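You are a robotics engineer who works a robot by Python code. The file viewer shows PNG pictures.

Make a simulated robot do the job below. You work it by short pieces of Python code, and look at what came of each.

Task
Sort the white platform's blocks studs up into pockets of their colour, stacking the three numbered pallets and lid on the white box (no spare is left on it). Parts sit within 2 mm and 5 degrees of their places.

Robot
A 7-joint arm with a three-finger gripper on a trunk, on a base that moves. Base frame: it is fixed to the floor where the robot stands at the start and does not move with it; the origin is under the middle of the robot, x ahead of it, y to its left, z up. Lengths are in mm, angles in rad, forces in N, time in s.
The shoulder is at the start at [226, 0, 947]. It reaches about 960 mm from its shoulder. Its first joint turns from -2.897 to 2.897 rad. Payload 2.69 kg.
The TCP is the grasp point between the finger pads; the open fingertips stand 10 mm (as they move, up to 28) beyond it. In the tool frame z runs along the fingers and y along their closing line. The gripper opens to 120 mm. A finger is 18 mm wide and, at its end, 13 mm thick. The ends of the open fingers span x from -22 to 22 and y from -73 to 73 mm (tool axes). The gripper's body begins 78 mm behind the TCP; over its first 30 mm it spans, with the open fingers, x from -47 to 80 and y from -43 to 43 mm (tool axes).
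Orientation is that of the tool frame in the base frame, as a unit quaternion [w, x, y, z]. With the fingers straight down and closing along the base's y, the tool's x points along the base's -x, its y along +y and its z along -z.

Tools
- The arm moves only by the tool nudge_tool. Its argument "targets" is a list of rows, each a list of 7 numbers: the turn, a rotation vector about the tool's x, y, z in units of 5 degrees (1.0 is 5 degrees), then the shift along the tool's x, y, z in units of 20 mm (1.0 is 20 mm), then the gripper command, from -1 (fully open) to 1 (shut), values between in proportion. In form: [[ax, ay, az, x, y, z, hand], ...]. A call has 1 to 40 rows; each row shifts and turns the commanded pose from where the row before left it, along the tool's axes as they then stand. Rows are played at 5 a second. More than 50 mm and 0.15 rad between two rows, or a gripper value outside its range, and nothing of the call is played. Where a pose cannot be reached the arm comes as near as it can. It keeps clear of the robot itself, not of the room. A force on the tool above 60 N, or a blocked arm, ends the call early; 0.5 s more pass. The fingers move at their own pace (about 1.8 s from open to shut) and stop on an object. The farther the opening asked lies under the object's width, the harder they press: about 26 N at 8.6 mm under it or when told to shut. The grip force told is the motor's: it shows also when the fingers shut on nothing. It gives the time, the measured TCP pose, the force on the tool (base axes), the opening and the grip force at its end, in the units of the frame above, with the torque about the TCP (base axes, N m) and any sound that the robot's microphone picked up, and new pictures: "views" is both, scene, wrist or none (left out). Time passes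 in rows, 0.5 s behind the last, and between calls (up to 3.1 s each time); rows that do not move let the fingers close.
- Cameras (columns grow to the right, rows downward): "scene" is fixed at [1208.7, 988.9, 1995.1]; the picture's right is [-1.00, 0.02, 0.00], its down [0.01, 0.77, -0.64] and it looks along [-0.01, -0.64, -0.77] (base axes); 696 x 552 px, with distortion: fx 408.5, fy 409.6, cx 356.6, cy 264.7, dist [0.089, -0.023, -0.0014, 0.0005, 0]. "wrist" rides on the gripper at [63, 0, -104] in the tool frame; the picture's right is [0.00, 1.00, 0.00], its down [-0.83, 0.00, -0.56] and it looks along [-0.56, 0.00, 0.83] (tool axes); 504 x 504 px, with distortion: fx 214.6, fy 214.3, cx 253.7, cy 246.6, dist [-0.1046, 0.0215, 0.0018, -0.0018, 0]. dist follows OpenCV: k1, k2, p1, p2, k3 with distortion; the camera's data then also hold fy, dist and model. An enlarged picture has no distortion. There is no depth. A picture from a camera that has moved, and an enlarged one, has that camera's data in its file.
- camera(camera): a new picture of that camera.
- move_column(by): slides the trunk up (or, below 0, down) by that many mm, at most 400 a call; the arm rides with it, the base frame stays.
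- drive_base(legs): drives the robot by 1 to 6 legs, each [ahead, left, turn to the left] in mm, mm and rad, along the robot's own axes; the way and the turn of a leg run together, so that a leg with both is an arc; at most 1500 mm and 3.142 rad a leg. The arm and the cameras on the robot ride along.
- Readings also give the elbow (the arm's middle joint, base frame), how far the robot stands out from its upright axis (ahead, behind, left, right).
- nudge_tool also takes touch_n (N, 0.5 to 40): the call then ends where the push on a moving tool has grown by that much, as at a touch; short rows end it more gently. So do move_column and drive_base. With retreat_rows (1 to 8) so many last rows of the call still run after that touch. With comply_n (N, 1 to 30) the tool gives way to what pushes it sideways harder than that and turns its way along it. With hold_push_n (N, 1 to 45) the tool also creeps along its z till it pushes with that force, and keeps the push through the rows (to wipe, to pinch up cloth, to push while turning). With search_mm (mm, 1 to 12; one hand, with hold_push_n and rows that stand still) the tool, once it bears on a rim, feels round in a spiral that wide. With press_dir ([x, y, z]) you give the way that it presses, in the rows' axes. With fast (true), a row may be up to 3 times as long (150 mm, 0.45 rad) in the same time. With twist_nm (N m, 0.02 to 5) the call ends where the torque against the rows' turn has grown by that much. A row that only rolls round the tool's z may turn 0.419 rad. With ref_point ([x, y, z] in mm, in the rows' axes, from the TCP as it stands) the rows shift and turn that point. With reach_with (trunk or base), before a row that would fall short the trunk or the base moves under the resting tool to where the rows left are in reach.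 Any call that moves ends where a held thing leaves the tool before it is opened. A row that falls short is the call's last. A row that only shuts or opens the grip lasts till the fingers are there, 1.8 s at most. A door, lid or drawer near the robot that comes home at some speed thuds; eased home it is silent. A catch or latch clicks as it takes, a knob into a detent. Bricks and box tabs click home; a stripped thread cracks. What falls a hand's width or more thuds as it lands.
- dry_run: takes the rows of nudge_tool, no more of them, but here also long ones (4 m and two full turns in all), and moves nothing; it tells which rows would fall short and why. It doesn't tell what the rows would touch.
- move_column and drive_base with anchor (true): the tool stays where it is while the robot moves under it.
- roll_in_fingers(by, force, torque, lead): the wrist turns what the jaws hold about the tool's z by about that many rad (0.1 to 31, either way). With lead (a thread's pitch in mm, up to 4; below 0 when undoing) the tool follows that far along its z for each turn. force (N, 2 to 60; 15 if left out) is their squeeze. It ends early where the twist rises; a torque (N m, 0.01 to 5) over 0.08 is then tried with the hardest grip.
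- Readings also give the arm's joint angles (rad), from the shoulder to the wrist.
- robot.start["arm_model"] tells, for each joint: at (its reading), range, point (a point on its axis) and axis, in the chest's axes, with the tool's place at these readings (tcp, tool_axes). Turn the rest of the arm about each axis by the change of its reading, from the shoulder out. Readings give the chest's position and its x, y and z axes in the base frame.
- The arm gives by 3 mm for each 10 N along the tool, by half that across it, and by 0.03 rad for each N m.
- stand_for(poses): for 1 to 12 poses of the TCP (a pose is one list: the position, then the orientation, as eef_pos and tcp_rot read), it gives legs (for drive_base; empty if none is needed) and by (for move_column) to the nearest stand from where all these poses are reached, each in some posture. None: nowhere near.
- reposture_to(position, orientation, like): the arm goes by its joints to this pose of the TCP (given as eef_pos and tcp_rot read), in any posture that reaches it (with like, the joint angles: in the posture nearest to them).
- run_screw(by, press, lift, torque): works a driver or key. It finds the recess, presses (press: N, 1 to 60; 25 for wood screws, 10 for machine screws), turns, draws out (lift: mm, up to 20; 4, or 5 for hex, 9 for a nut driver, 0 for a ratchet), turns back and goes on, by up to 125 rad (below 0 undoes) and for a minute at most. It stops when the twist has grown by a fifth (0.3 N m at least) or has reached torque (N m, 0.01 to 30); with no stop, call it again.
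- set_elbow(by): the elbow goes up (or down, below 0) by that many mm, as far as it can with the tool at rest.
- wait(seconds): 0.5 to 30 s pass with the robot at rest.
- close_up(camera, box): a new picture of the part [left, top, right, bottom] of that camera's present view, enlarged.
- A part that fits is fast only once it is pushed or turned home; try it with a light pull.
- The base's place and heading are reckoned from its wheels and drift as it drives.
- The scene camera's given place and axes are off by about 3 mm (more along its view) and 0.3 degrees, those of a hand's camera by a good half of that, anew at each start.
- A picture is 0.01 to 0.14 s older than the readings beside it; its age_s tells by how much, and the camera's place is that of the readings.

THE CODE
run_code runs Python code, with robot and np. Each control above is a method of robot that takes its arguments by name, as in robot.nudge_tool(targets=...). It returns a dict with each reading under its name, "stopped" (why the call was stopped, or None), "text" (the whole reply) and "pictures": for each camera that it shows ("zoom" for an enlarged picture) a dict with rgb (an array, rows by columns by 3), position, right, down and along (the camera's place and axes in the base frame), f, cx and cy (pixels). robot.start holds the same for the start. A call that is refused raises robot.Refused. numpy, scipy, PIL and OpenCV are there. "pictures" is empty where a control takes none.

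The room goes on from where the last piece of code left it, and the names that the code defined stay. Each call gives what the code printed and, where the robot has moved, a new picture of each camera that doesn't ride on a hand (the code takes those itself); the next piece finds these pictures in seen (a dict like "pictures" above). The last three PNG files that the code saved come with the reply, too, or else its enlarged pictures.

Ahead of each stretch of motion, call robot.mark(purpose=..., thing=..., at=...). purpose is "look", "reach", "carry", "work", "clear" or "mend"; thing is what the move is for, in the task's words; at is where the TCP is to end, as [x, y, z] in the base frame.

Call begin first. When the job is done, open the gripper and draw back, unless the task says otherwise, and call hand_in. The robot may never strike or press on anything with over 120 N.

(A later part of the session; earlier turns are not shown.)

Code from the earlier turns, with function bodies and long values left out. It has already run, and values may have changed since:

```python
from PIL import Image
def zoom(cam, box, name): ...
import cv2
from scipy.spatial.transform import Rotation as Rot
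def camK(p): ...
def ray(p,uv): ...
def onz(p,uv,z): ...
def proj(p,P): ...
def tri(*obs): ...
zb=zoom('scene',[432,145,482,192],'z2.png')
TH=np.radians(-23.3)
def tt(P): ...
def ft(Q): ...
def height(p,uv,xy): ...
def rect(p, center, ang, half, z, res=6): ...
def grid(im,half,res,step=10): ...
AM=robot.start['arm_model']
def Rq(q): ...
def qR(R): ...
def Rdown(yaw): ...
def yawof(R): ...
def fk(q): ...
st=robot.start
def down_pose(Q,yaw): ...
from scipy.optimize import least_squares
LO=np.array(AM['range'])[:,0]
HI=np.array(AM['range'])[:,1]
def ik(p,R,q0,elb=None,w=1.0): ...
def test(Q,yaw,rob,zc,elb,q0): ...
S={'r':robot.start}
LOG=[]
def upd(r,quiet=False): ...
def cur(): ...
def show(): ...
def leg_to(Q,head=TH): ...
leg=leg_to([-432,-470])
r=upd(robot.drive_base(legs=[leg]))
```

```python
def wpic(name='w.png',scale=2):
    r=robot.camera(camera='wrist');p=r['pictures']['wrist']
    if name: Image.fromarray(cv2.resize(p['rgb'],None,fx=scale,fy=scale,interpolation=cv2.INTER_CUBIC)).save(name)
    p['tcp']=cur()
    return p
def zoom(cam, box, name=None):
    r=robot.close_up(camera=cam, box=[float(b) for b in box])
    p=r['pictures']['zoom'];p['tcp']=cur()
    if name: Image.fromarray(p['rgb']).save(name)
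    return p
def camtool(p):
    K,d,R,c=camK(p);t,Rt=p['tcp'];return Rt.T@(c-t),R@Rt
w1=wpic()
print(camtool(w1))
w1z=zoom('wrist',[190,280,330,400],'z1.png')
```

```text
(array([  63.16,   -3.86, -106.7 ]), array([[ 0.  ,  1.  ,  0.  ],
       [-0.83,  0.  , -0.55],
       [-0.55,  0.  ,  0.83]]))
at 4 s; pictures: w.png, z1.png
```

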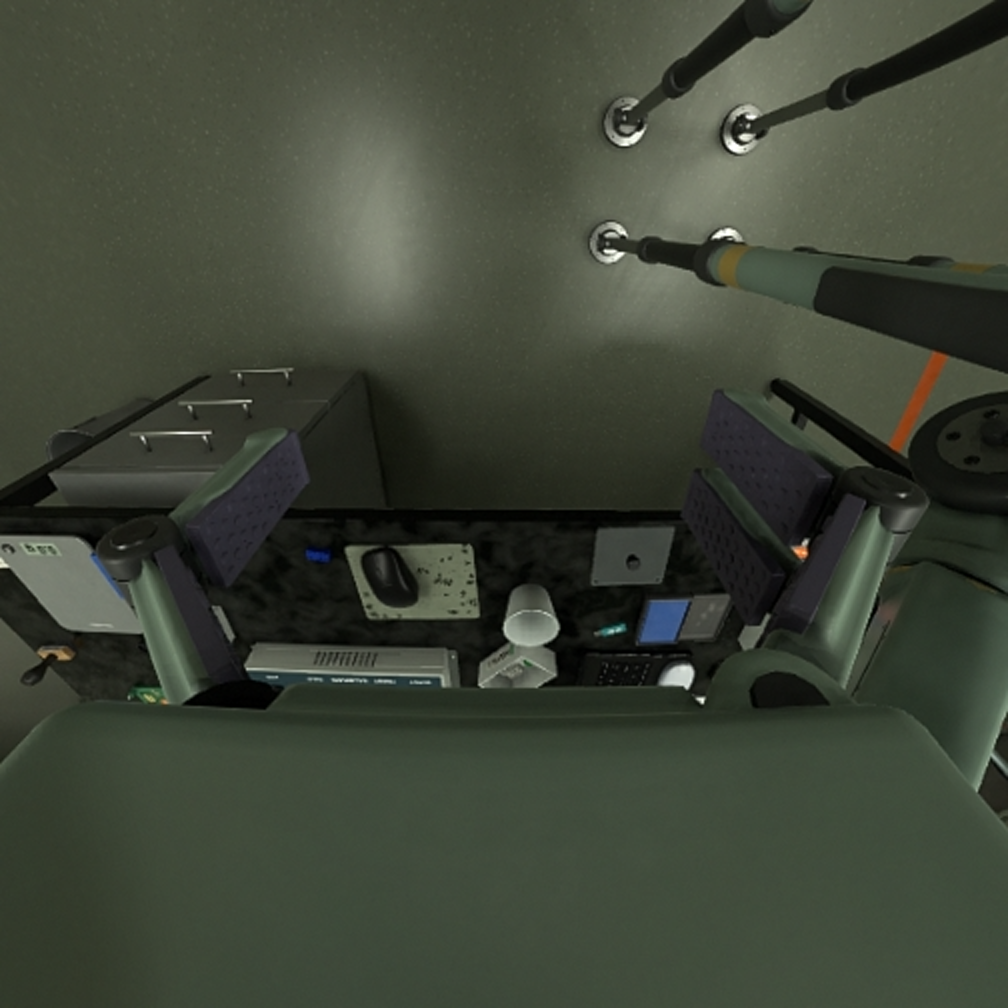

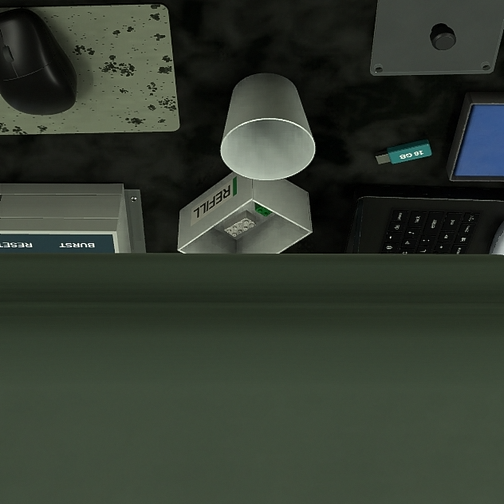

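```python
from scipy.ndimage import gaussian_filter1d
def G(w): return float(np.clip(1-w/60.,-1,1))
def tyaw(R=None):
    R=cur()[1] if R is None else R
    return np.degrees((yawof(R)-TH+np.pi)%(2*np.pi)-np.pi)
def path(wps,step=42.,ang=8.2,rnd=12.,acc=14.,endstep=5.):
    """wps: [u,v,z,yaw_deg] in table frame (first is the start). Returns the samples and their leg index"""
    W=np.array(wps,float);k=np.array([1,1,1,step/ang]);X=W*k
    def nrm(d): return np.maximum(np.linalg.norm(d[...,:3],axis=-1),np.abs(d[...,3]))
    L=np.r_[0,np.cumsum(np.maximum(nrm(np.diff(X,axis=0)),1e-6))]
    n=max(int(L[-1]/0.25),8);s=np.linspace(0,L[-1],n);D=np.stack([np.interp(s,L,X[:,i]) for i in range(4)],1);idx=np.interp(s,L,np.arange(len(W)))
    if rnd>0 and len(W)>2:
        sg=rnd/(s[1]-s[0]);m=min(int(4*sg)+1,n-1)
        E=np.r_[2*D[0]-D[m:0:-1],D,2*D[-1]-D[-2:-m-2:-1]];D=gaussian_filter1d(E,sg,axis=0,mode='nearest')[m:m+n]
        D[0]=X[0];D[-1]=X[-1]
    a=np.r_[0,np.cumsum(nrm(np.diff(D,axis=0)))];T=a[-1]
    v=np.minimum(step,np.minimum(np.sqrt(7.**2+2*acc*a),np.sqrt(endstep**2+2*acc*0.6*(T-a))))
    t=np.r_[0,np.cumsum(np.diff(a)/(0.5*(v[1:]+v[:-1])))];N=max(int(np.ceil(t[-1])),1);ts=np.linspace(0,t[-1],N+1)[1:]
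    return np.stack([np.interp(ts,t,D[:,i]) for i in range(4)],1)/k, np.interp(ts,t,idx)
def rows_for(P,grips,p0,R0,lean=None):
    rows=[];p,R=p0.copy(),R0.copy();n=len(P)
    E0=Rot.from_matrix(R0@Rdown(yawof(R0)).T).as_rotvec()
    E1=np.zeros(3) if lean is None else np.array(lean)
    for i,(q,g) in enumerate(zip(P,grips)):
        f=(i+1)/n
        pn=ft(q[:3]);Rn=Rot.from_rotvec(E0*(1-f)+E1*f).as_matrix()@Rdown(TH+np.radians(q[3]))
        rows.append([float(a) for a in np.r_[np.degrees(Rot.from_matrix(R.T@Rn).as_rotvec())/5,R.T@(pn-p)/20,g]]);p,R=pn,Rn
    return rows
S['yaw']=-180.;S['g']=-1.
def here():
    p,R=cur();y=tyaw(R);y+=360*np.round((S['yaw']-y)/360);return np.r_[tt(p),y]
def go(wps,w=None,w_at=0.,dry=False,hold=0,step=42.,rnd=12.,acc=14.,endstep=5.,ang=8.2,lean=None,**kw):
    P,idx=path([here()]+[list(x) for x in wps],step=step,rnd=rnd,acc=acc,endstep=endstep,ang=ang)
    g1=S['g'] if w is None else G(w)
    gr=[g1 if i>=w_at else S['g'] for i in idx];gr[-1]=g1
    rows=rows_for(P,gr,*cur(),lean=lean)+[[0,0,0,0,0,0,g1]]*hold
    assert len(rows)<=40,len(rows)
    d=robot.dry_run(targets=rows)
    if dry or 'every row is in reach' not in d['text']:
        print('DRY',len(rows),d['text']);return P
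    r=robot.nudge_tool(targets=rows,**kw);S['g']=g1;S['yaw']=P[-1][3];upd(r);return r
sh=np.array([-211,-465.])
wps=[]
for f in np.linspace(0,1,9)[1:]:
    a=np.radians(-103.9+f*(103.9+8.6));rad=413+(276-413)*f
    wps.append([sh[0]+rad*np.cos(a),sh[1]+rad*np.sin(a),1097+(960-1097)*f,-180-5*f])
print(np.array(wps))
robot.mark(purpose='reach',thing='pallet 1',at=[float(a) for a in ft(wps[-1][:3])])
r=go(wps,step=48)
w2=wpic()
print(camtool(w2))
```

```text
[[-209.88 -860.87 1079.88 -180.62]
 [-117.93 -832.14 1062.75 -181.25]
 [ -39.63 -783.44 1045.62 -181.88]
 [  21.08 -719.6  1028.5  -182.5 ]
 [  61.72 -646.11 1011.38 -183.12]
 [  81.41 -568.69  994.25 -183.75]
 [  80.79 -492.9   977.12 -184.38]
 [  61.9  -423.73  960.   -185.  ]]
t 7.8 stop None | T [  62.6 -424.2  960. ] yaw 174.92 tilt [-0.17 -0.19] | w 120.1 gf 0.1 F [-0.8, 0.3, -0.9] | elbow [-131. -143. 1081.] q [-1.422, 1.892, 0.906, 2.25, 0.878, 1.829, 2.19] chest z 947.2
(array([  62.87,   -0.61, -105.54]), array([[ 0.01,  1.  ,  0.  ],
       [-0.83,  0.  , -0.55],
       [-0.55,  0.  ,  0.83]]))
at 8 s; pictures: scene, w.png
```

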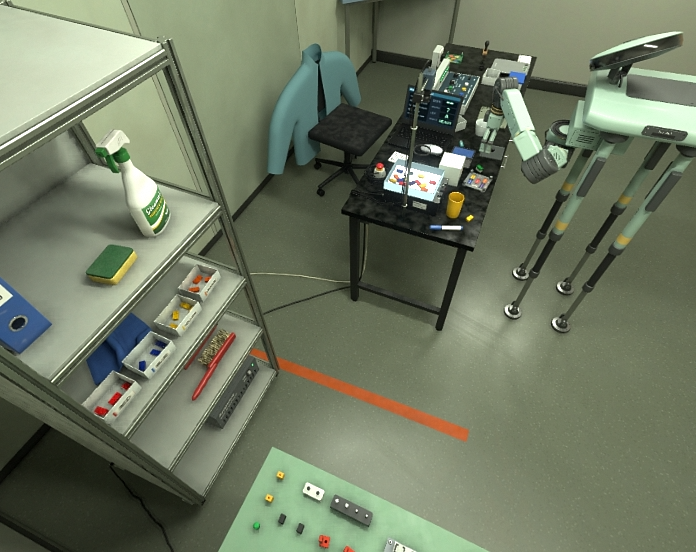

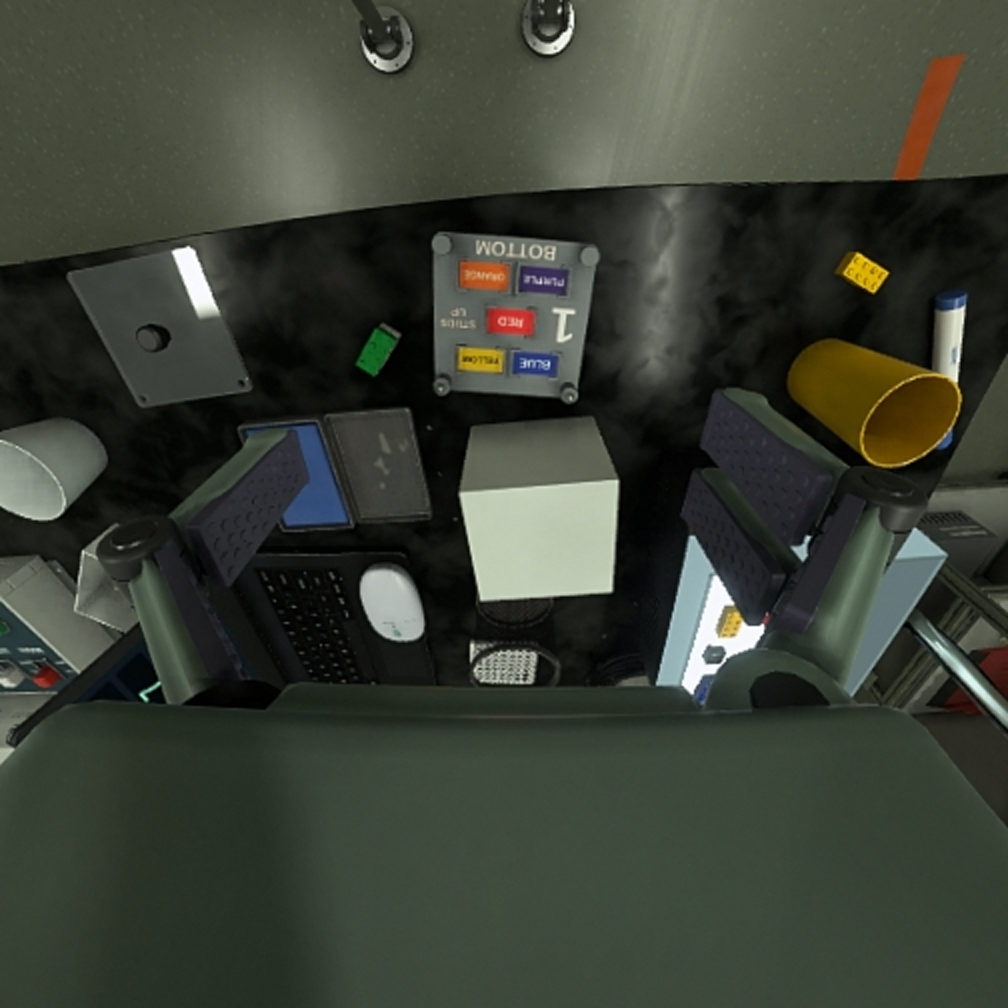

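```python
A1=zoom('wrist',[205,108,310,213],'z1.png')
A2=zoom('wrist',[218,200,322,304],'z2.png')
A3=zoom('wrist',[320,270,410,360],'z3.png')
for p in (w2,A1,A2): print(camtool(p)[0],p['position'],p['f'],p['cx'],p['cy'])
def fkw(r):
    C=np.array(r['chest axes']).T;t,R,_=fk(r['joint angles']);return np.array(r['chest position'])+C@t,C@R
for r in [robot.start]+LOG: print(np.array(r['eef_pos'])-fkw(r)[0])
```

```text
[  62.87   -0.61 -105.54] [ 547.9 -503.  1065.6] 214.6 253.7 246.6
[  62.87   -0.61 -105.54] [ 547.9 -503.  1065.6] 955.2 232.5 654.0
[  62.87   -0.61 -105.54] [ 547.9 -503.  1065.6] 1020.2 172.0 226.1
[-0.83 -0.37 -0.94]
[ 0.8  1.1 -1.1]
[ 0.14 -0.33 -0.31]
at 8 s; pictures: z1.png, z2.png, z3.png
```

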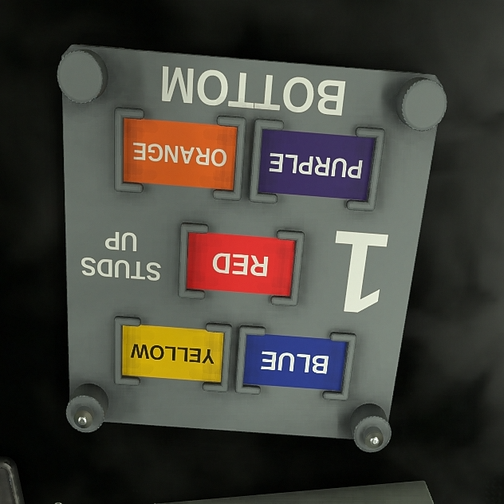

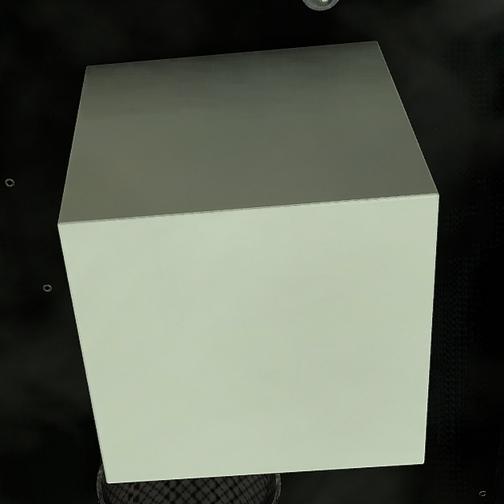

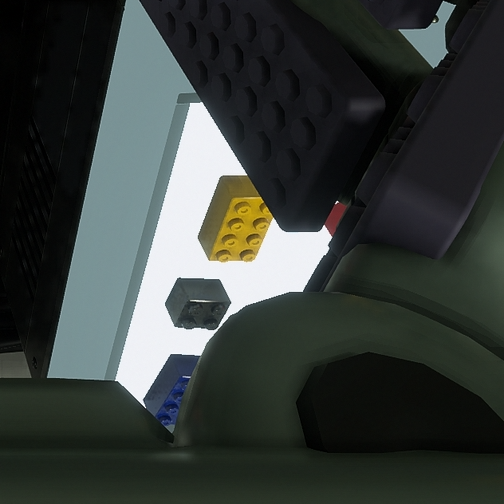

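```python
np.set_printoptions(precision=2, suppress=True, linewidth=160)
print('box bottom',tt(onz(A2,[(87,66),(377,41)],738)))
bb=onz(A2,[(87,66),(377,41)],738)
print(tt(height(A2,(58,224),bb[0])),tt(height(A2,(439,194),bb[1])))
for zz in (830,835,840):
    B=tt(onz(A2,[(58,224),(439,194),(424,464),(107,483)],zz));print(zz,B[:,:2].tolist(),np.linalg.norm(B-np.roll(B,1,0),axis=1))
print('tri box',[ (tt(tri((A2,a),(zb,b))[0]).round(1),tri((A2,a),(zb,b))[1]) for a,b in [((58,224),(448,135)),((439,194),(392,282)),((424,464),(144,225)),((107,483),(207,83)),((377,41),(347,480))]])
print('pal posts',tt(onz(A1,[(80,74),(425,103),(373,437),(86,417)],760)))
print('red',tt(onz(A1,(241,265),747)))
print('green',tt(onz(w2,[(193,162),(201,167),(186,188),(178,183)],750)))
cP=onz(A1,(241,265),747)
Image.fromarray(grid(rect(A1,cP,TH+np.radians(-90-9),62,747,8),62,8)).save('z1.png')
```

```text
box bottom [[ 147.38 -462.45  738.  ]
 [ 146.2  -361.87  738.  ]]
[ 147.28 -462.77  838.19] [ 146.2  -361.87  837.81]
830 [[152.582893278748, -464.35637224634246], [151.21417758638597, -359.9141949897229], [255.59419976168255, -358.49010652482997], [256.37662271327895, -463.0663194360214]] [103.8  104.45 104.39 104.58]
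835 [[149.3462366744782, -463.3901643915201], [148.00656842889822, -361.16450193236693], [250.17139488740145, -359.77063605798537], [250.9372129376482, -462.1274896119784]] [101.6  102.23 102.17 102.36]
840 [[146.10958007020847, -462.4239565366977], [144.7989592714102, -362.4148088750111], [244.74859001312038, -361.0511655911408], [245.49780316201753, -461.18865978793525]] [ 99.4  100.02  99.96 100.14]
tri box [(array([ 155.4, -465.4,  829. ]), [1.9, 1.9]), (array([ 153.2, -360.8,  831.7]), [2.74, 2.74]), (array([ 252.7, -359.4,  833.1]), [0.32, 0.32]), (array([ 254.4, -462.5,  831.2]), [0.56, 0.56]), (array([ 151.6, -361.7,  734. ]), [3.4, 3.4])]
pal posts [[   8.75 -462.88  760.  ]
 [  23.52 -368.61  760.  ]
 [ 119.3  -383.2   760.  ]
 [ 104.68 -477.5   760.  ]]
red [  64.27 -422.98  747.  ]
green [[  56.84 -511.91  750.  ]
 [  65.01 -501.85  750.  ]
 [  93.7  -531.22  750.  ]
 [  84.82 -541.53  750.  ]]
at 8 s; pictures: z1.png
```

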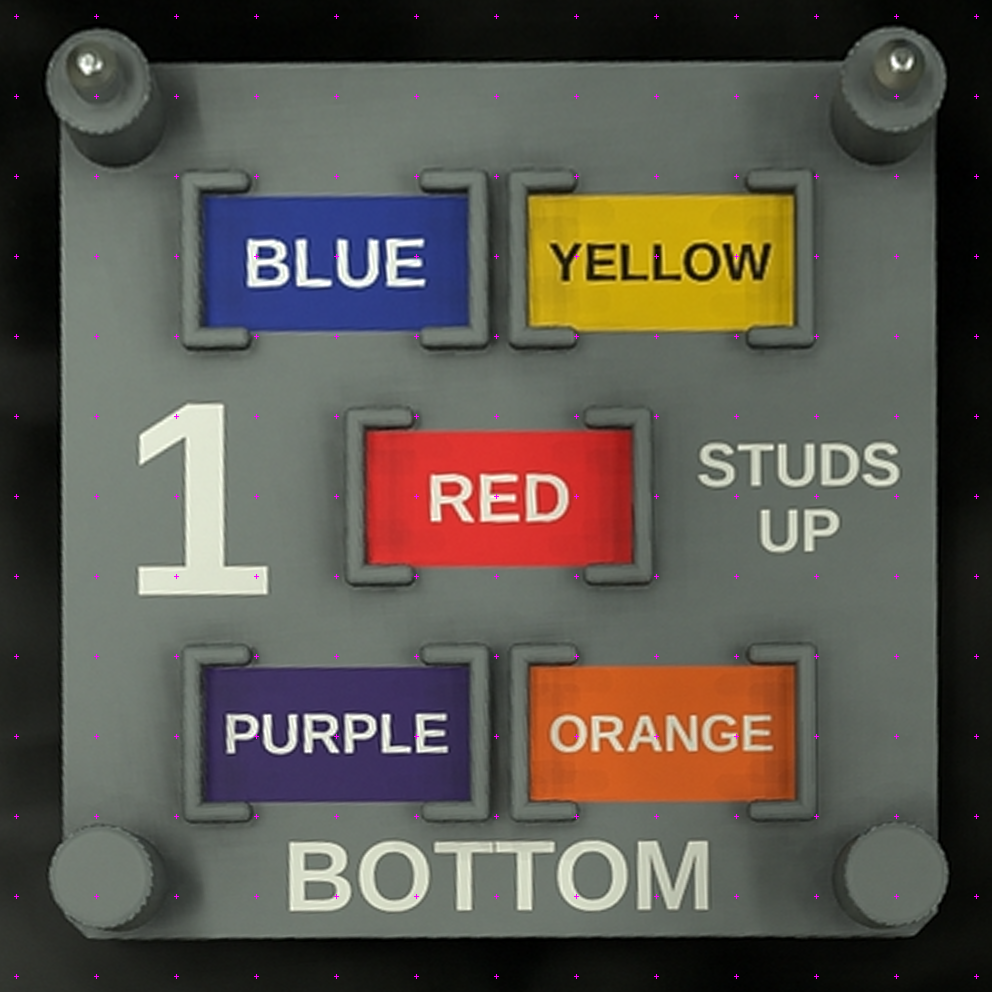

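```python
robot.mark(purpose='reach',thing='pallet 1',at=[float(a) for a in ft([64.3,-423,815])])
r=go([[64.3,-423,815,-188.8]],w=117)
w3=wpic()
print(camtool(w3)[0])
B1=zoom('wrist',[160,130,350,320],'z1.png')
Bf=zoom('wrist',[95,195,185,285],'z2.png')
```

```text
t 9.5 stop None | T [  63.1 -423.6  813.3] yaw 171.72 tilt [0.17 0.19] | w 117.1 gf 0.1 F [0.3, 0.0, 0.0] | elbow [-131. -120. 1010.] q [-1.438, 1.714, 1.244, 2.489, 1.227, 1.653, 2.196] chest z 945.9
[  61.73   -0.56 -105.66]
at 9 s; pictures: scene, w.png, z1.png, z2.png
```

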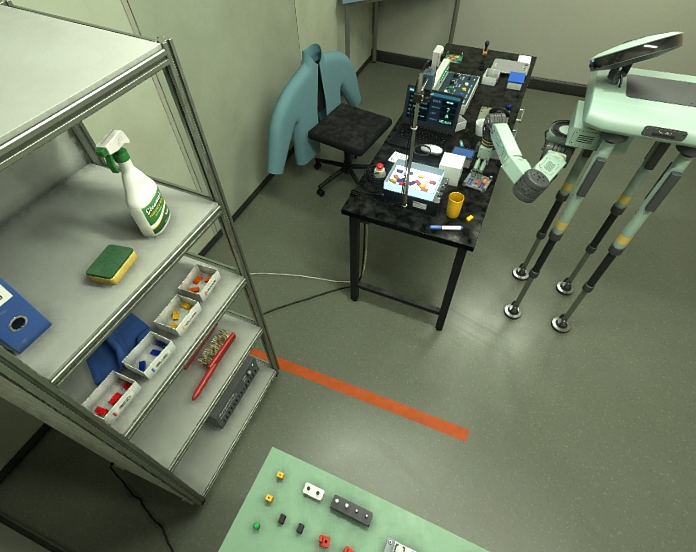

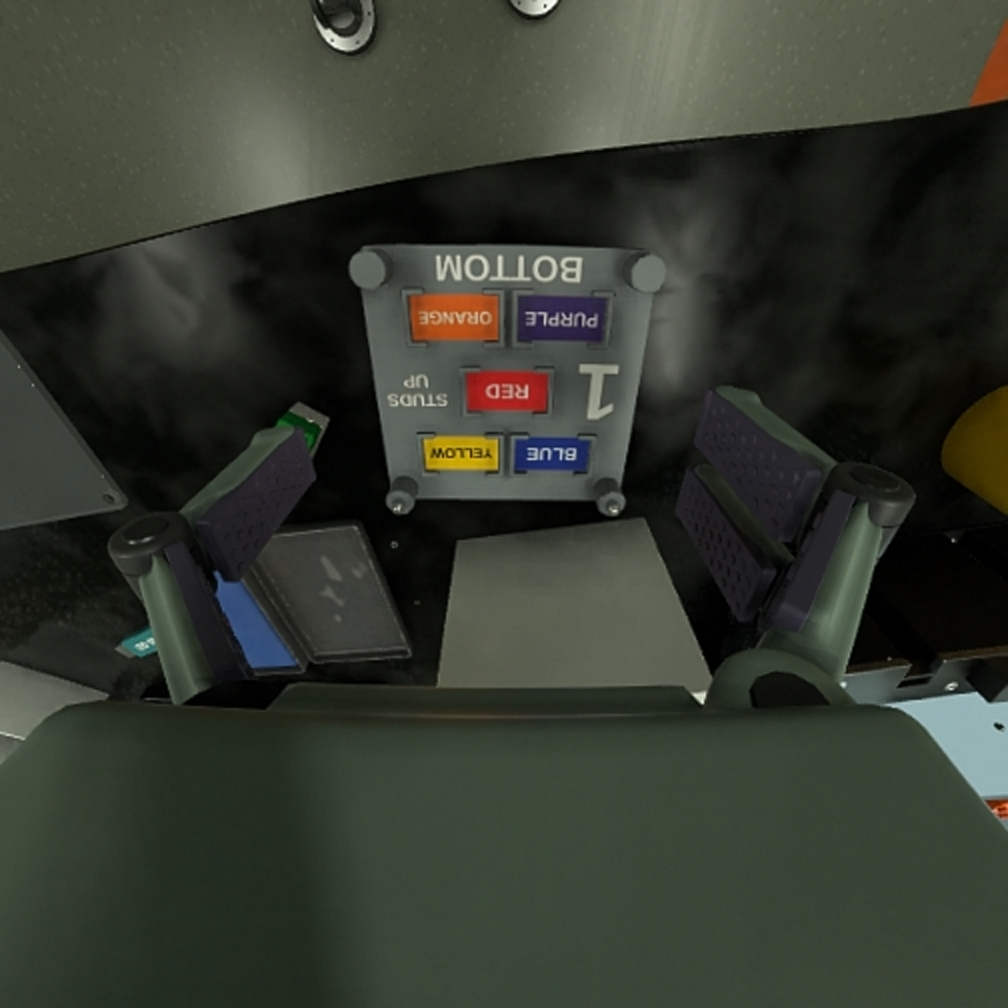

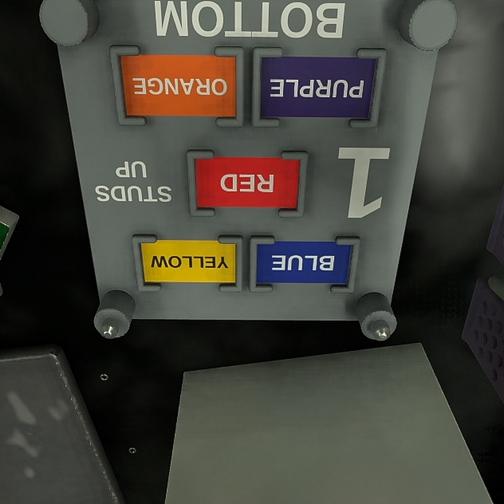

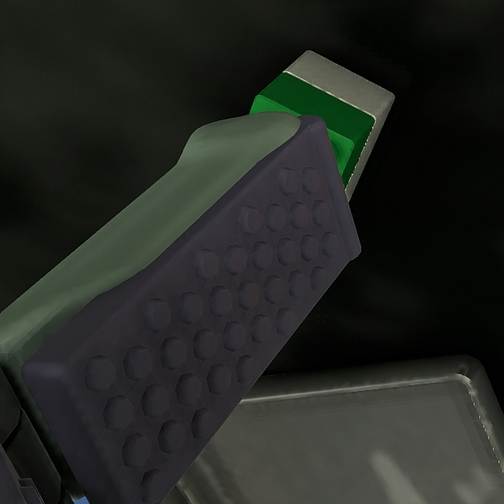

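```python
from scipy.ndimage import map_coordinates, gaussian_filter
def find_edges(p,P,T,rng_px,minc=6,sig=0.8):
    """P: nx3 world points, T: nx3 tangents. Returns edge pixel, normal, strength"""
    key='_g%g'%sig
    if key not in p: p[key]=np.stack([gaussian_filter(p['rgb'][...,c].astype(float),sig) for c in range(3)])
    im=p[key];uv=proj(p,P);t=proj(p,P+0.2*T)-uv;t/=np.linalg.norm(t,axis=1,keepdims=True);n=np.c_[-t[:,1],t[:,0]]
    s=np.arange(-rng_px,rng_px+.01,.25);prof=0
    for o in (-1.5,0,1.5):
        Q=uv[:,None]+n[:,None]*s[None,:,None]+o*t[:,None]
        prof=prof+np.stack([map_coordinates(im[c],[Q[...,1],Q[...,0]],order=1,mode='nearest') for c in range(3)],-1)/3
    g=np.linalg.norm(prof[:,4:]-prof[:,:-4],axis=-1);s2=s[2:-2]
    g=gaussian_filter1d(g,1.5,axis=1)
    k=np.argmax(g*np.exp(-0.5*(s2/(1.2*rng_px))**2),1);k=np.clip(k,1,len(s2)-2);i=np.arange(len(k))
    a,b,c=g[i,k-1],g[i,k],g[i,k+1];off=s2[k]+.25*np.clip((a-c)/(2*(a-2*b+c)-1e-9),-1,1)
    H,W=im.shape[1:];ok=(b>minc)&(uv[:,0]>4)&(uv[:,0]<W-5)&(uv[:,1]>4)&(uv[:,1]<H-5)&(np.abs(off)<rng_px-0.9)
    return uv+n*off[:,None],n,ok
def seg(a,b,step=1.5):
    a=np.array(a,float);b=np.array(b,float);L=np.linalg.norm(b-a);n=max(int(L/step),2)
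    return a+np.linspace(0,1,n)[:,None]*(b-a),np.tile((b-a)/L,(n,1))
def cat(L): return np.concatenate([l[0] for l in L]),np.concatenate([l[1] for l in L])
def pose2(x):
    # x: u,v,z,yaw(deg, table frame),rx,ry (deg, table-base axes)
    R=Rot.from_rotvec(np.radians([x[4],x[5],0])).as_matrix()@Rot.from_euler('z',TH+np.radians(x[3])).as_matrix()
    return ft(np.array(x[:3],float)),R
# pallet frame: X toward the pins, Y to the left
def pal_edges(cam,D,pockets=range(5),outer=(1,1,1,1),n_fixed=True):
    hw,px,py,a,b=D;L=[];C=[(0,0),(px,py),(px,-py),(-px,py),(-px,-py)]
    def sg(A,B,n): 
        A=np.array(A,float);B=np.array(B,float);return A+np.linspace(0,1,n)[:,None]*(B-A),np.tile((B-A)/np.linalg.norm(B-A),(n,1))
    for k in pockets:
        cx,cy=C[k]
        for s in(-1,1):
            L.append(sg((cx+s*a,cy-6,0),(cx+s*a,cy+6,0),10))
            if s*(cam[1]-(np.sign(cy)*20.3+s*16.6))<-6: L.append(sg((cx-4,cy+s*b,0),(cx+4,cy+s*b,0),8))
    for j,(s,ax) in enumerate([(1,0),(-1,0),(1,1),(-1,1)]):
        if outer[j] and s*cam[ax]<53:
            L.append(sg((s*hw,-34,0),(s*hw,34,0),30) if ax==0 else sg((-34,s*hw,0),(34,s*hw,0),30))
    return cat(L)
def fit(views,x0,model,free,prior=None,rngs=(8,4,3),draw=None,fs=0.5,minc=6):
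    """model(x,cam_in_obj)->(pts,tan) in the object frame; x[:6] is the pose"""
    x=np.array(x0,float);free=list(free);xi=x.copy()
    for rg in rngs:
        t,R=pose2(x);obs=[]
        for p in views:
            cam=R.T@(np.array(p['position'])-t);P,T=model(x,cam)
            e,n,ok=find_edges(p,P@R.T+t,T@R.T,rg,minc=minc);obs.append((p,cam,e,n,ok))
        def f(y):
            xx=x.copy();xx[free]=y;t,R=pose2(xx);o=[]
            for p,cam,e,n,ok in obs:
                P,T=model(xx,cam);o.append((((proj(p,P@R.T+t)-e)*n).sum(1))[ok])
            if prior: o.append(np.array([(xx[i]-xi[i])/s*0.5 for i,s in prior.items()]))
            return np.concatenate(o)
        s=least_squares(f,x[free],loss='cauchy',f_scale=fs*rg/3);x[free]=s.x
    res=s.fun
    if draw:
        ims=[];t,R=pose2(x)
        for p,cam,e,n,ok in obs:
            im=cv2.resize(p['rgb'],None,fx=2,fy=2,interpolation=cv2.INTER_CUBIC);P,T=model(x,cam)
            for q,o in zip(proj(p,P@R.T+t),ok): cv2.circle(im,tuple(int(round(a)) for a in (q*2+.5)),1,(255,0,255) if o else (0,255,255),-1)
            ims.append(im)
        Image.fromarray(np.concatenate(ims,1)).save(draw)
    return x,(len(res),round(float(np.median(np.abs(res))),2),round(float(np.mean(np.abs(res)<1)),2))
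B1=zoom('wrist',[170,112,340,282])
mp=lambda x,cam:pal_edges(cam,x[6:11])
x0=[64.3,-423,747,-98.8+90,0,0,54.7,29.5,20.3,8.5,16.6]
print(fit([A1,B1],x0,mp,[0,1,2,3,6,7,8,9,10],draw='z1.png'))
for v in (A1,B1): print(fit([v],x0,mp,[0,1,2,3,4,5,7,8,9,10]))
def intool(p,uv,axis,val,cam=None):
    K,d,R,c=camK(p);t,Rt=p['tcp'];_,v=ray(p,uv);v=v@Rt;c=np.array([62.2,-1.7,-106.1]) if cam is None else np.array(cam)
    return c+v*((val-c[axis])/v[:,axis])[:,None]
for cam in ([63,0,-104],None):
    print(intool(Bf,[(324,120),(360,252),(68,378)],1,-58.55,cam), intool(w3,[(357.5,195),(348,222),(344,235),(338,256)],1,58.55,cam))
```

```text
(array([  62.47, -423.33,  753.69,   -8.82,    0.  ,    0.  ,   53.53,   28.72,   19.76,    8.23,   16.26]), (428, 0.33, 0.84))
(array([  63.88, -423.26,  746.93,   -8.87,   -0.1 ,    0.41,   54.7 ,   29.46,   20.  ,    8.44,   16.93]), (238, 0.09, 0.92))
(array([  64.35, -424.25,  748.34,   -8.85,   -0.01,   -0.01,   54.7 ,   29.51,   21.24,    8.45,   16.59]), (230, 0.08, 1.0))
[[ 11.62 -58.55   6.12]
 [ -5.07 -58.55   5.49]
 [ 12.33 -58.55 -40.28]] [[ 22.32  58.55   9.4 ]
 [  3.56  58.55  12.53]
 [ -6.32  58.55  13.33]
 [-23.6   58.55  13.89]]
[[ 12.31 -58.55   0.82]
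 [ -3.89 -58.55   0.22]
 [ 13.   -58.55 -44.23]] [[ 20.34  58.55  10.59]
 [  1.03  58.55  13.81]
 [ -9.13  58.55  14.63]
 [-26.92  58.55  15.21]]
at 9 s; pictures: none, as the robot has not moved
```

```python
Bf1=zoom('wrist',[92,205,177,290],'z1.png')
Bf2=zoom('wrist',[332,188,417,273],'z2.png')
Bf3=zoom('wrist',[322,228,407,313],'z3.png')
for n in ('z1','z2','z3'):
    im=np.array(Image.open(n+'.png')).astype(float);im=255*(np.clip(im/130,0,1))**0.8
    Image.fromarray(cv2.resize(im.astype(np.uint8),None,fx=2,fy=2,interpolation=cv2.INTER_CUBIC)).save(n+'.png')
```

```text
at 9 s; pictures: z1.png, z2.png, z3.png
```

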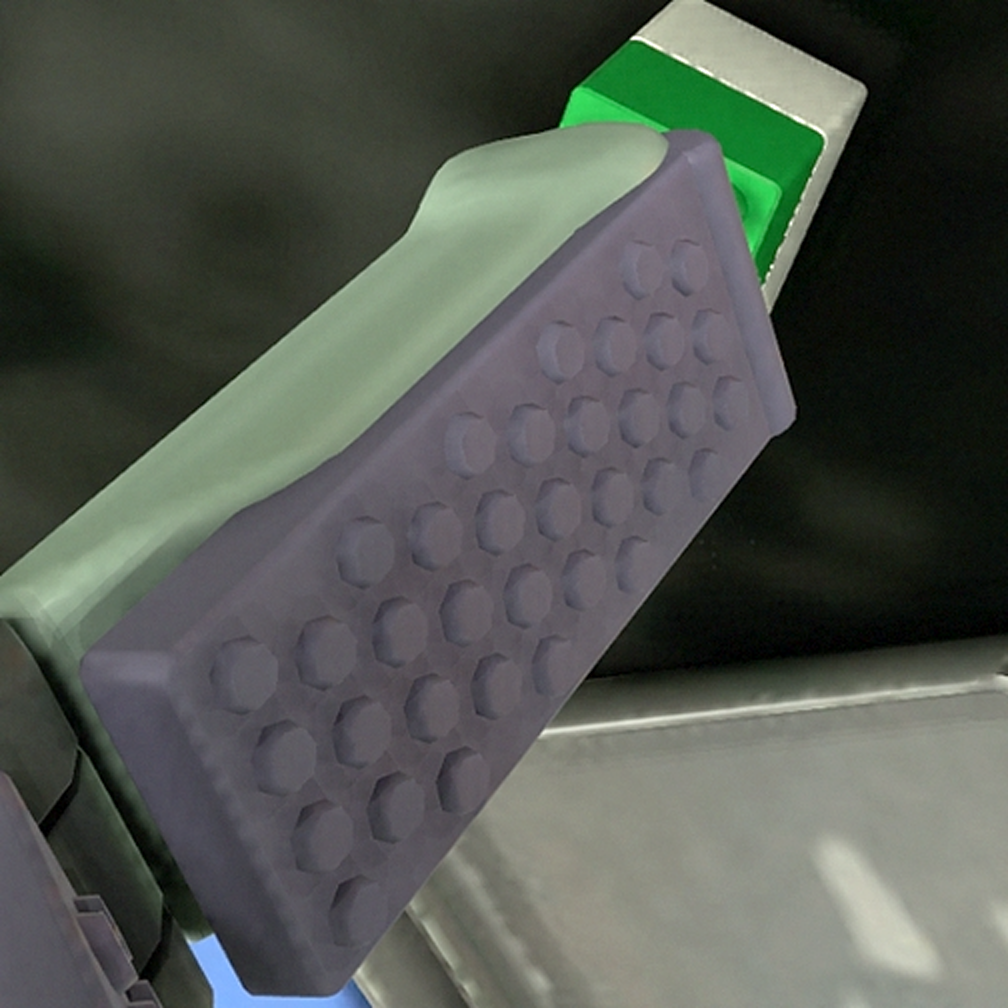

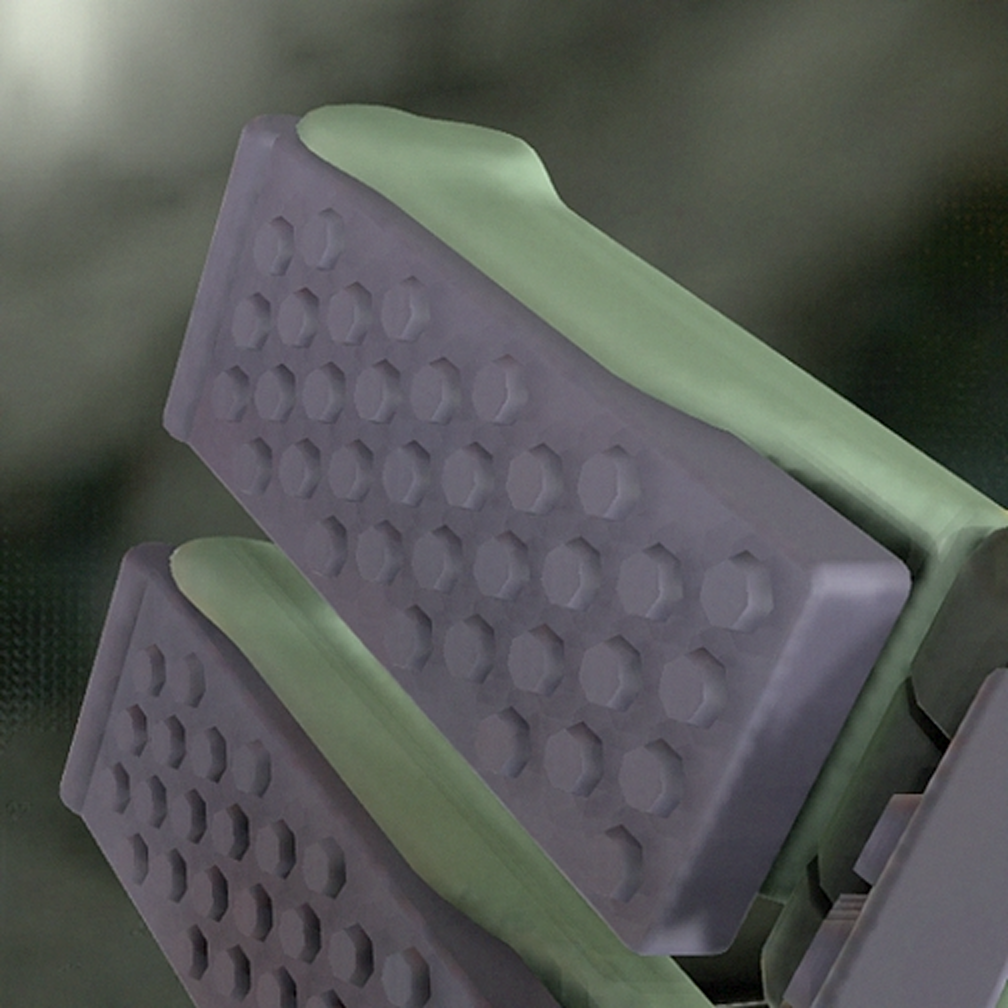

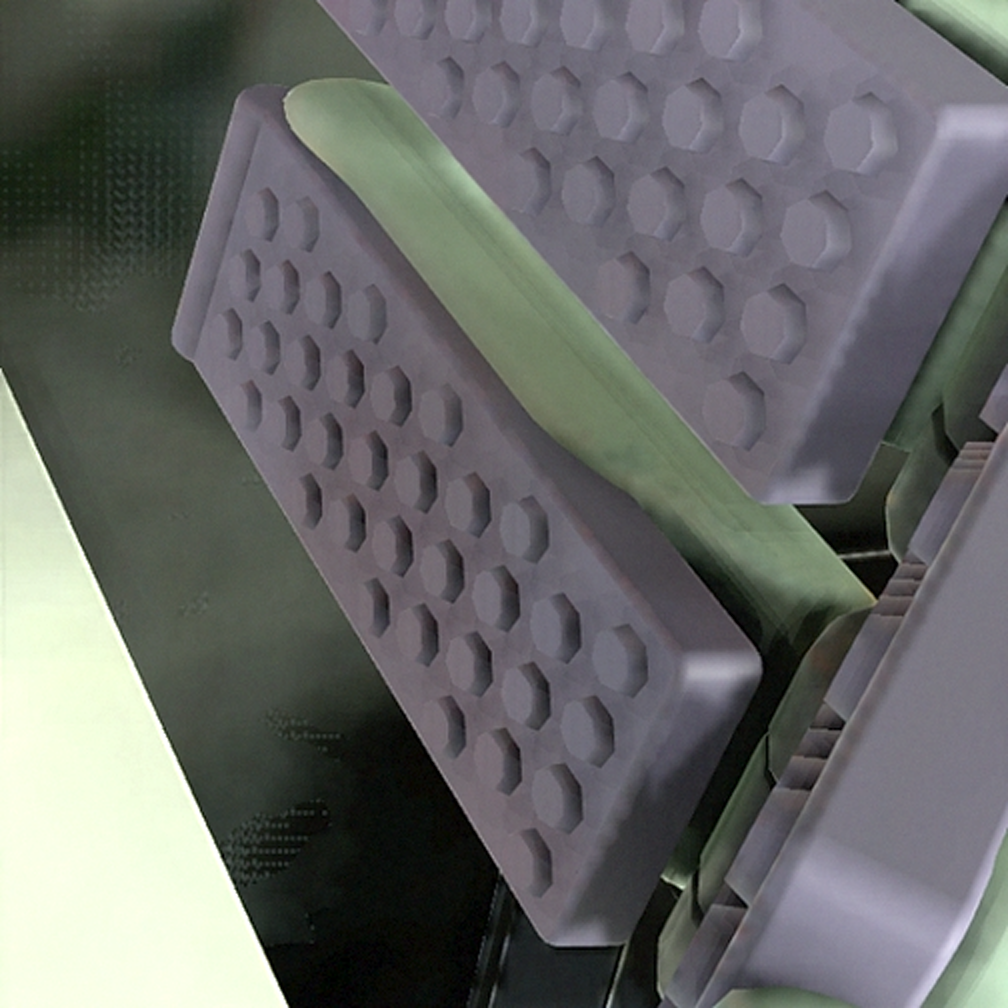

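```python
RCN=np.array([[0,1,0],[-0.8315,0,-0.5556],[-0.5556,0,0.8315]]);U_,_,V_=np.linalg.svd(RCN);RCN=U_@V_
print([np.degrees(Rot.from_matrix(camtool(p)[1].T@RCN).as_rotvec()) for p in (w1,w2,w3)])
def rcam(p,uv):  # ray in the axes of the plain wrist camera
    return ray(p,uv)[1]
dat=[(Bf1,-1,0,[(690,268),(709,337),(731,403)],[(244,675),(284,758),(323,836),(358,911)]),
     (Bf2,1,13,[(274,245),(251,321),(231,393)],[(737,591),(693,687),(651,778),(613,864)]),
     (Bf3,1,-13,[(262,213),(245,275),(228,334)],[(621,660),(589,731),(558,798),(528,863)])]
print(np.abs(camK(Bf1)[2]-camK(w3)[2]).max())
def f(x):
    c=np.array([x[0],x[1],-105.]);R=RCN@Rot.from_rotvec(np.radians(x[2:5])).as_matrix().T;o=[]
    for p,s,xo,a,b in dat:
        P=[(xo+k*x[5],s*58.55,x[6]) for k in(1,0,-1)]+[(xo+k*x[5],s*58.55,x[7]) for k in(1.5,.5,-.5,-1.5)]
        Q=(np.array(P)-c)@R.T;uv=np.c_[p['f']*Q[:,0]/Q[:,2]+p['cx'],p['f']*Q[:,1]/Q[:,2]+p['cy']]
        o.append((uv-(np.array(a+b)-.5)/2).ravel())
    return np.concatenate(o)
s=least_squares(f,[63,0,0,0,0,4,5,-35]);print(s.x,np.abs(s.fun).mean())
s2=least_squares(lambda y:f(np.r_[y[:2],0,0,0,y[2:]]),[63,0,4,5,-35]);print(s2.x,np.abs(s2.fun).mean())
```

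```text
[array([ 0.01,  0.04, -0.25]), array([ 0.01,  0.12, -0.3 ]), array([ 0.03, -0.05, -0.08])]
0.0
[ 59.56   0.87  -0.36   0.99  -0.48   4.12   3.61 -34.84] 1.5762100378103594
[ 61.     2.24   4.15   2.12 -35.85] 3.004897927411022
at 9 s; pictures: none, as the robot has not moved
```

```python
def f(x):
    c=np.array([x[0],x[1],-105.]);R=RCN@Rot.from_rotvec(np.radians(x[2:5])).as_matrix().T;o=[]
    for p,s,xo,a,b in dat:
        xo=xo/13*x[8];dz=x[10] if s>0 else 0
        P=[(xo+k*x[5],s*58.55,x[6]+dz) for k in(1,0,-1)]+[(xo+k*x[5],s*(58.55+x[9]),x[7]+dz) for k in(1.5,.5,-.5,-1.5)]
        Q=(np.array(P)-c)@R.T;uv=np.c_[p['f']*Q[:,0]/Q[:,2]+p['cx'],p['f']*Q[:,1]/Q[:,2]+p['cy']]
        o.append((uv-(np.array(a+b)-.5)/2).ravel())
    return np.concatenate(o)
xf=np.array([63,0,0,0,0,4,5,-35,13,0,0.])
for free in ([0,1,2,3,4,5,6,7,8],[0,1,2,3,4,5,6,7,9],[0,1,2,3,4,5,6,7,8,9],[0,1,2,3,4,5,6,7,8,9,10],[0,1,5,6,7,8,9,10]):
    def g(y): x=xf.copy();x[free]=y;return f(x)
    s=least_squares(g,xf[free]);x=xf.copy();x[free]=s.x;print(x,np.abs(s.fun).mean())
```

```text
[ 59.27   1.29  -0.23   1.15  -0.37   4.11   3.78 -34.73  12.73   0.     0.  ] 1.2101923707752076
[ 61.89   2.54   0.17  -0.11  -0.05   4.2    2.62 -34.78  13.     1.12   0.  ] 0.30352735289920996
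[ 61.7    2.48   0.16  -0.01  -0.06   4.19   2.71 -34.76  12.96   1.05   0.  ] 0.27539791103415634
[ 61.81   2.63   0.15  -0.07   0.01   4.2    2.73 -34.69  12.96   1.08  -0.2 ] 0.2500186993124768
[ 61.65   2.39   0.     0.     0.     4.19   2.92 -34.54  12.95   1.    -0.49] 0.3343546186375372
at 9 s; pictures: none, as the robot has not moved
```

```python
CT=np.array([61.8,2.48,-105.]);RCT=RCN@Rot.from_rotvec(np.radians([0.16,-0.01,-0.06])).as_matrix().T
def ntool(p,uv,axis,val):
    K,d,R,c=camK(p);v=ray(p,uv)[1]@R.T@RCT
    return CT+v*((val-CT[axis])/v[:,axis])[:,None]
h=lambda L:(np.array(L)-.5)/2
print('single side',ntool(Bf1,h([(722,142),(700,130),(670,131),(620,123),(560,128),(500,143),(455,157),(432,185),(408,235),(200,410),(5,572)]),0,8.0))
print('double side',ntool(Bf2,h([(243,122),(265,114),(298,117),(345,104),(400,108),(460,122),(520,137),(545,170),(562,203),(780,350),(1000,510)]),0,21.0))
print('single lip',ntool(Bf1,h([(722,145),(797,412)]),1,-58.6),'double',ntool(Bf2,h([(243,124),(163,422)]),1,58.6))
```

```text
single side [[  8.   -58.89  10.22]
 [  8.   -60.73  11.76]
 [  8.   -62.33  11.62]
 [  8.   -65.55  12.65]
 [  8.   -68.58  11.98]
 [  8.   -70.95  10.03]
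 [  8.   -72.51   8.25]
 [  8.   -72.01   4.84]
 [  8.   -70.3   -0.87]
 [  8.   -70.77 -17.8 ]
 [  8.   -71.21 -30.19]]
double side [[ 21.    58.96  10.29]
 [ 21.    60.62  11.54]
 [ 21.    62.19  11.08]
 [ 21.    65.57  13.14]
 [ 21.    68.25  12.52]
 [ 21.    70.44  10.36]
 [ 21.    72.48   8.11]
 [ 21.    71.38   3.37]
 [ 21.    69.96  -1.05]
 [ 21.    70.67 -17.68]
 [ 21.    70.61 -31.57]]
single lip [[  8.12 -58.6    9.59]
 [ -8.71 -58.6    9.22]] double [[21.17 58.6   9.5 ]
 [ 3.87 58.6   9.27]]
at 9 s; pictures: none, as the robot has not moved
```

```python
CG=np.array([62.2,-1.7,-106.1]);RG=Rot.from_rotvec(np.radians([0.02,0.04,-0.21])).as_matrix()
def toolpose(p):
    K,d,R,c=camK(p);t,Rt=p['tcp']
    R2=R.T@(RCN@RG.T)
    Rm=Rt@Rot.from_rotvec(0.5*Rot.from_matrix(Rt.T@R2).as_rotvec()).as_matrix()
    return 0.5*(t+c-Rm@CG),Rm
def cal(p,tp=None):
    if 'raw' in p: p=p['raw']
    t,R=toolpose(p) if tp is None else tp
    q=dict(p);q['raw']=p;q['position']=t+R@CT;Rc=RCT@R.T;q['right'],q['down'],q['along']=Rc;q['tp']=(t,R);return q
print(np.degrees(Rot.from_matrix(toolpose(w3)[1].T@w3['tcp'][1]).as_rotvec()))
B2=cal(zoom('wrist',[210,240,340,350],'z2.png'))
A1c,B1c=cal(A1),cal(B1)
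x0=[64.3,-420,747,-8.8,0,0,54.5,29.4,20.3,8.45,16.5]
for v in (A1c,B1c): 
    x,q=fit([v],x0,mp,[0,1,2,3,4,5,7,8,9,10],draw='z1.png');print(x,q)
print('tool',tt(B1c['tp'][0]),tyaw(B1c['tp'][1]))
g=cal(Bf1);print('green',tt(onz(g,h([(868,90),(685,-10)]),739)),tt(onz(g,h([(780,190),(575,85)]),758.2)))
print('box',tt(onz(cal(A2),[(58,224),(439,194),(424,464),(107,483)],839)))
```

```text
[-0.01  0.04 -0.06]
[  65.16 -420.77  747.38   -9.06   -0.26    0.39   54.5    29.35   19.93    8.4    16.87] (238, 0.09, 0.92)
[  64.73 -421.12  748.09   -8.94   -0.13    0.05   54.5    29.4    21.16    8.42   16.53] (230, 0.08, 1.0)
tool [  63.44 -423.1   813.1 ] 171.6604221450962
green [[  68.85 -503.66  739.  ]
 [  58.3  -515.11  739.  ]] [[  68.63 -503.62  758.2 ]
 [  58.18 -515.3   758.2 ]]
box [[ 147.68 -460.08  839.  ]
 [ 146.54 -359.91  839.  ]
 [ 246.74 -358.85  839.  ]
 [ 247.44 -459.21  839.  ]]
at 9 s; pictures: z2.png, z1.png
```

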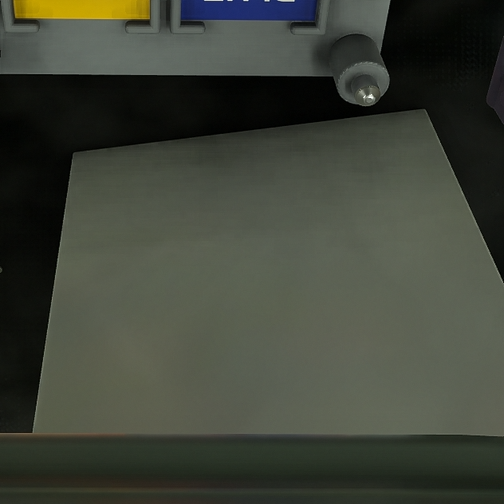

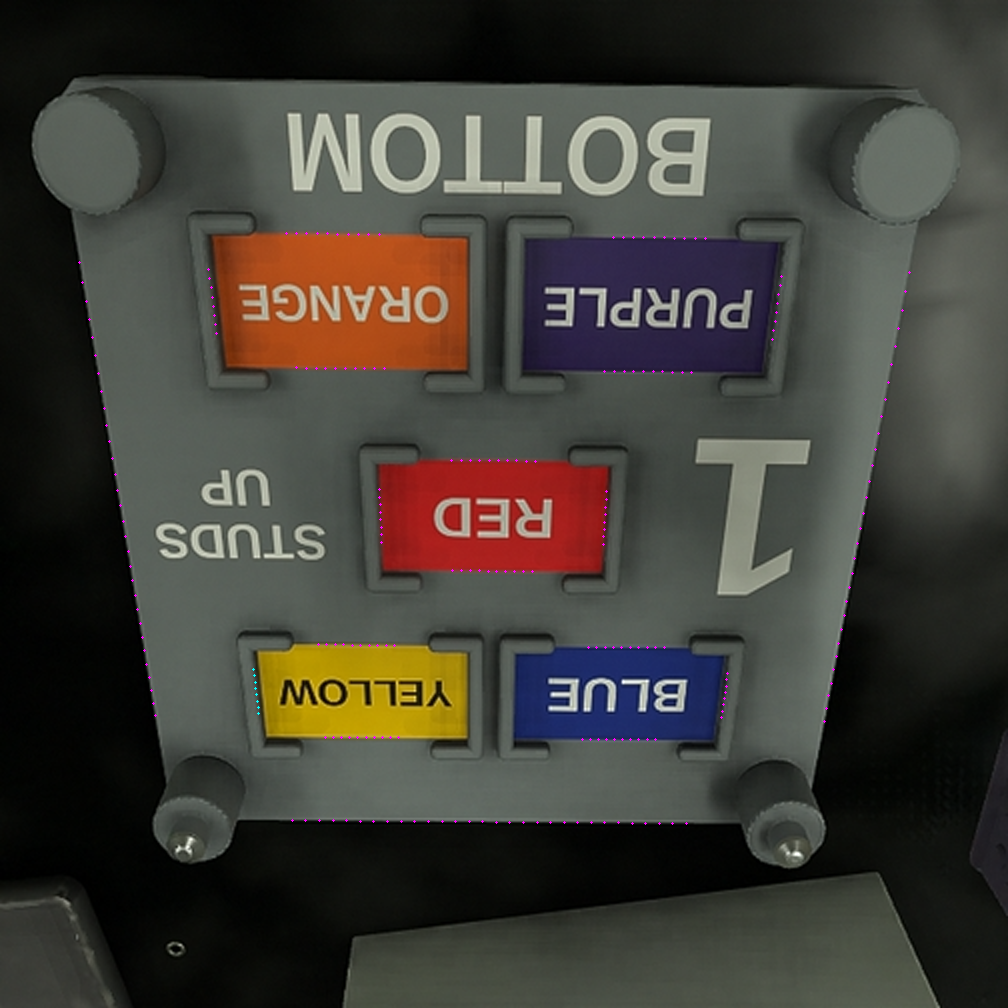

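```python
def raw(): r=S['r']; return np.array(r['eef_pos'],float),Rq(r['tcp_rot'])
def cur(): return S['tp'] if S.get('tp') is not None else raw()
POSES=[]
def wpic(name='w.png',scale=2):
    r=robot.camera(camera='wrist');p=r['pictures']['wrist'];p['tcp']=raw()
    if name: Image.fromarray(cv2.resize(p['rgb'],None,fx=scale,fy=scale,interpolation=cv2.INTER_CUBIC)).save(name)
    return cal(p)
def zoom(cam, box, name=None, scale=1):
    r=robot.close_up(camera=cam, box=[float(b) for b in box])
    p=r['pictures']['zoom'];p['tcp']=raw()
    if name: Image.fromarray(cv2.resize(p['rgb'],None,fx=scale,fy=scale,interpolation=cv2.INTER_CUBIC)).save(name)
    return cal(p) if cam=='wrist' else p
def upd(r,quiet=False):
    if 'eef_pos' in r:
        S['r']=r; LOG.append({k:v for k,v in r.items() if k not in('pictures','text')})
        S['w']=wpic(None);S['tp']=S['w']['tp'];LOG[-1]['cam']={k:v for k,v in S['w']['raw'].items() if k!='rgb'}
    if not quiet: show()
    return r
def savew(name='w.png',scale=2): Image.fromarray(cv2.resize(S['w']['rgb'],None,fx=scale,fy=scale,interpolation=cv2.INTER_CUBIC)).save(name)
def grip(w,n=1,**kw):
    g=G(w);r=robot.nudge_tool(targets=[[0,0,0,0,0,0,g]]*n,**kw);S['g']=g;return upd(r)
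def mark(purpose,thing,Q): robot.mark(purpose=purpose,thing=thing,at=[round(float(a),1) for a in ft(np.array(Q[:3],float))])
S['w']=wpic(None);S['tp']=S['w']['tp']
tg=[64.7,-421.1,756.6,-188.95]
mark('reach','pallet 1',tg)
r=go([[64.7,-421.1,790,-188.95],tg],rnd=6,step=20)
savew()
C1=zoom('wrist',[130,140,380,390],'z1.png',2)
x,q=fit([C1],[64.7,-421.1,748.1,-8.94,0,0,54.5,29.4,20.2,8.42,16.53],mp,[0,1,2,3,4,5,7,9],rngs=(6,3,2));print(x,q)
t,R=pose2(x);print('in tool',cur()[1].T@(t-cur()[0]))
```

```text
t 10.5 stop None | T [  65.1 -421.9  757.7] yaw 170.53 tilt [0.18 0.16] | w 117.1 gf 0.1 F [-0.1, -0.6, 0.0] | elbow [-126. -118.  983.] q [-1.44, 1.649, 1.421, 2.525, 1.405, 1.595, 2.208] chest z 945.8
[  64.81 -421.38  749.39   -9.04   -0.11   -0.01   54.5    29.42   20.2     8.42   16.53] (238, 0.06, 1.0)
in tool [0.37 0.47 8.35]
at 11 s; pictures: scene, w.png, z1.png
```

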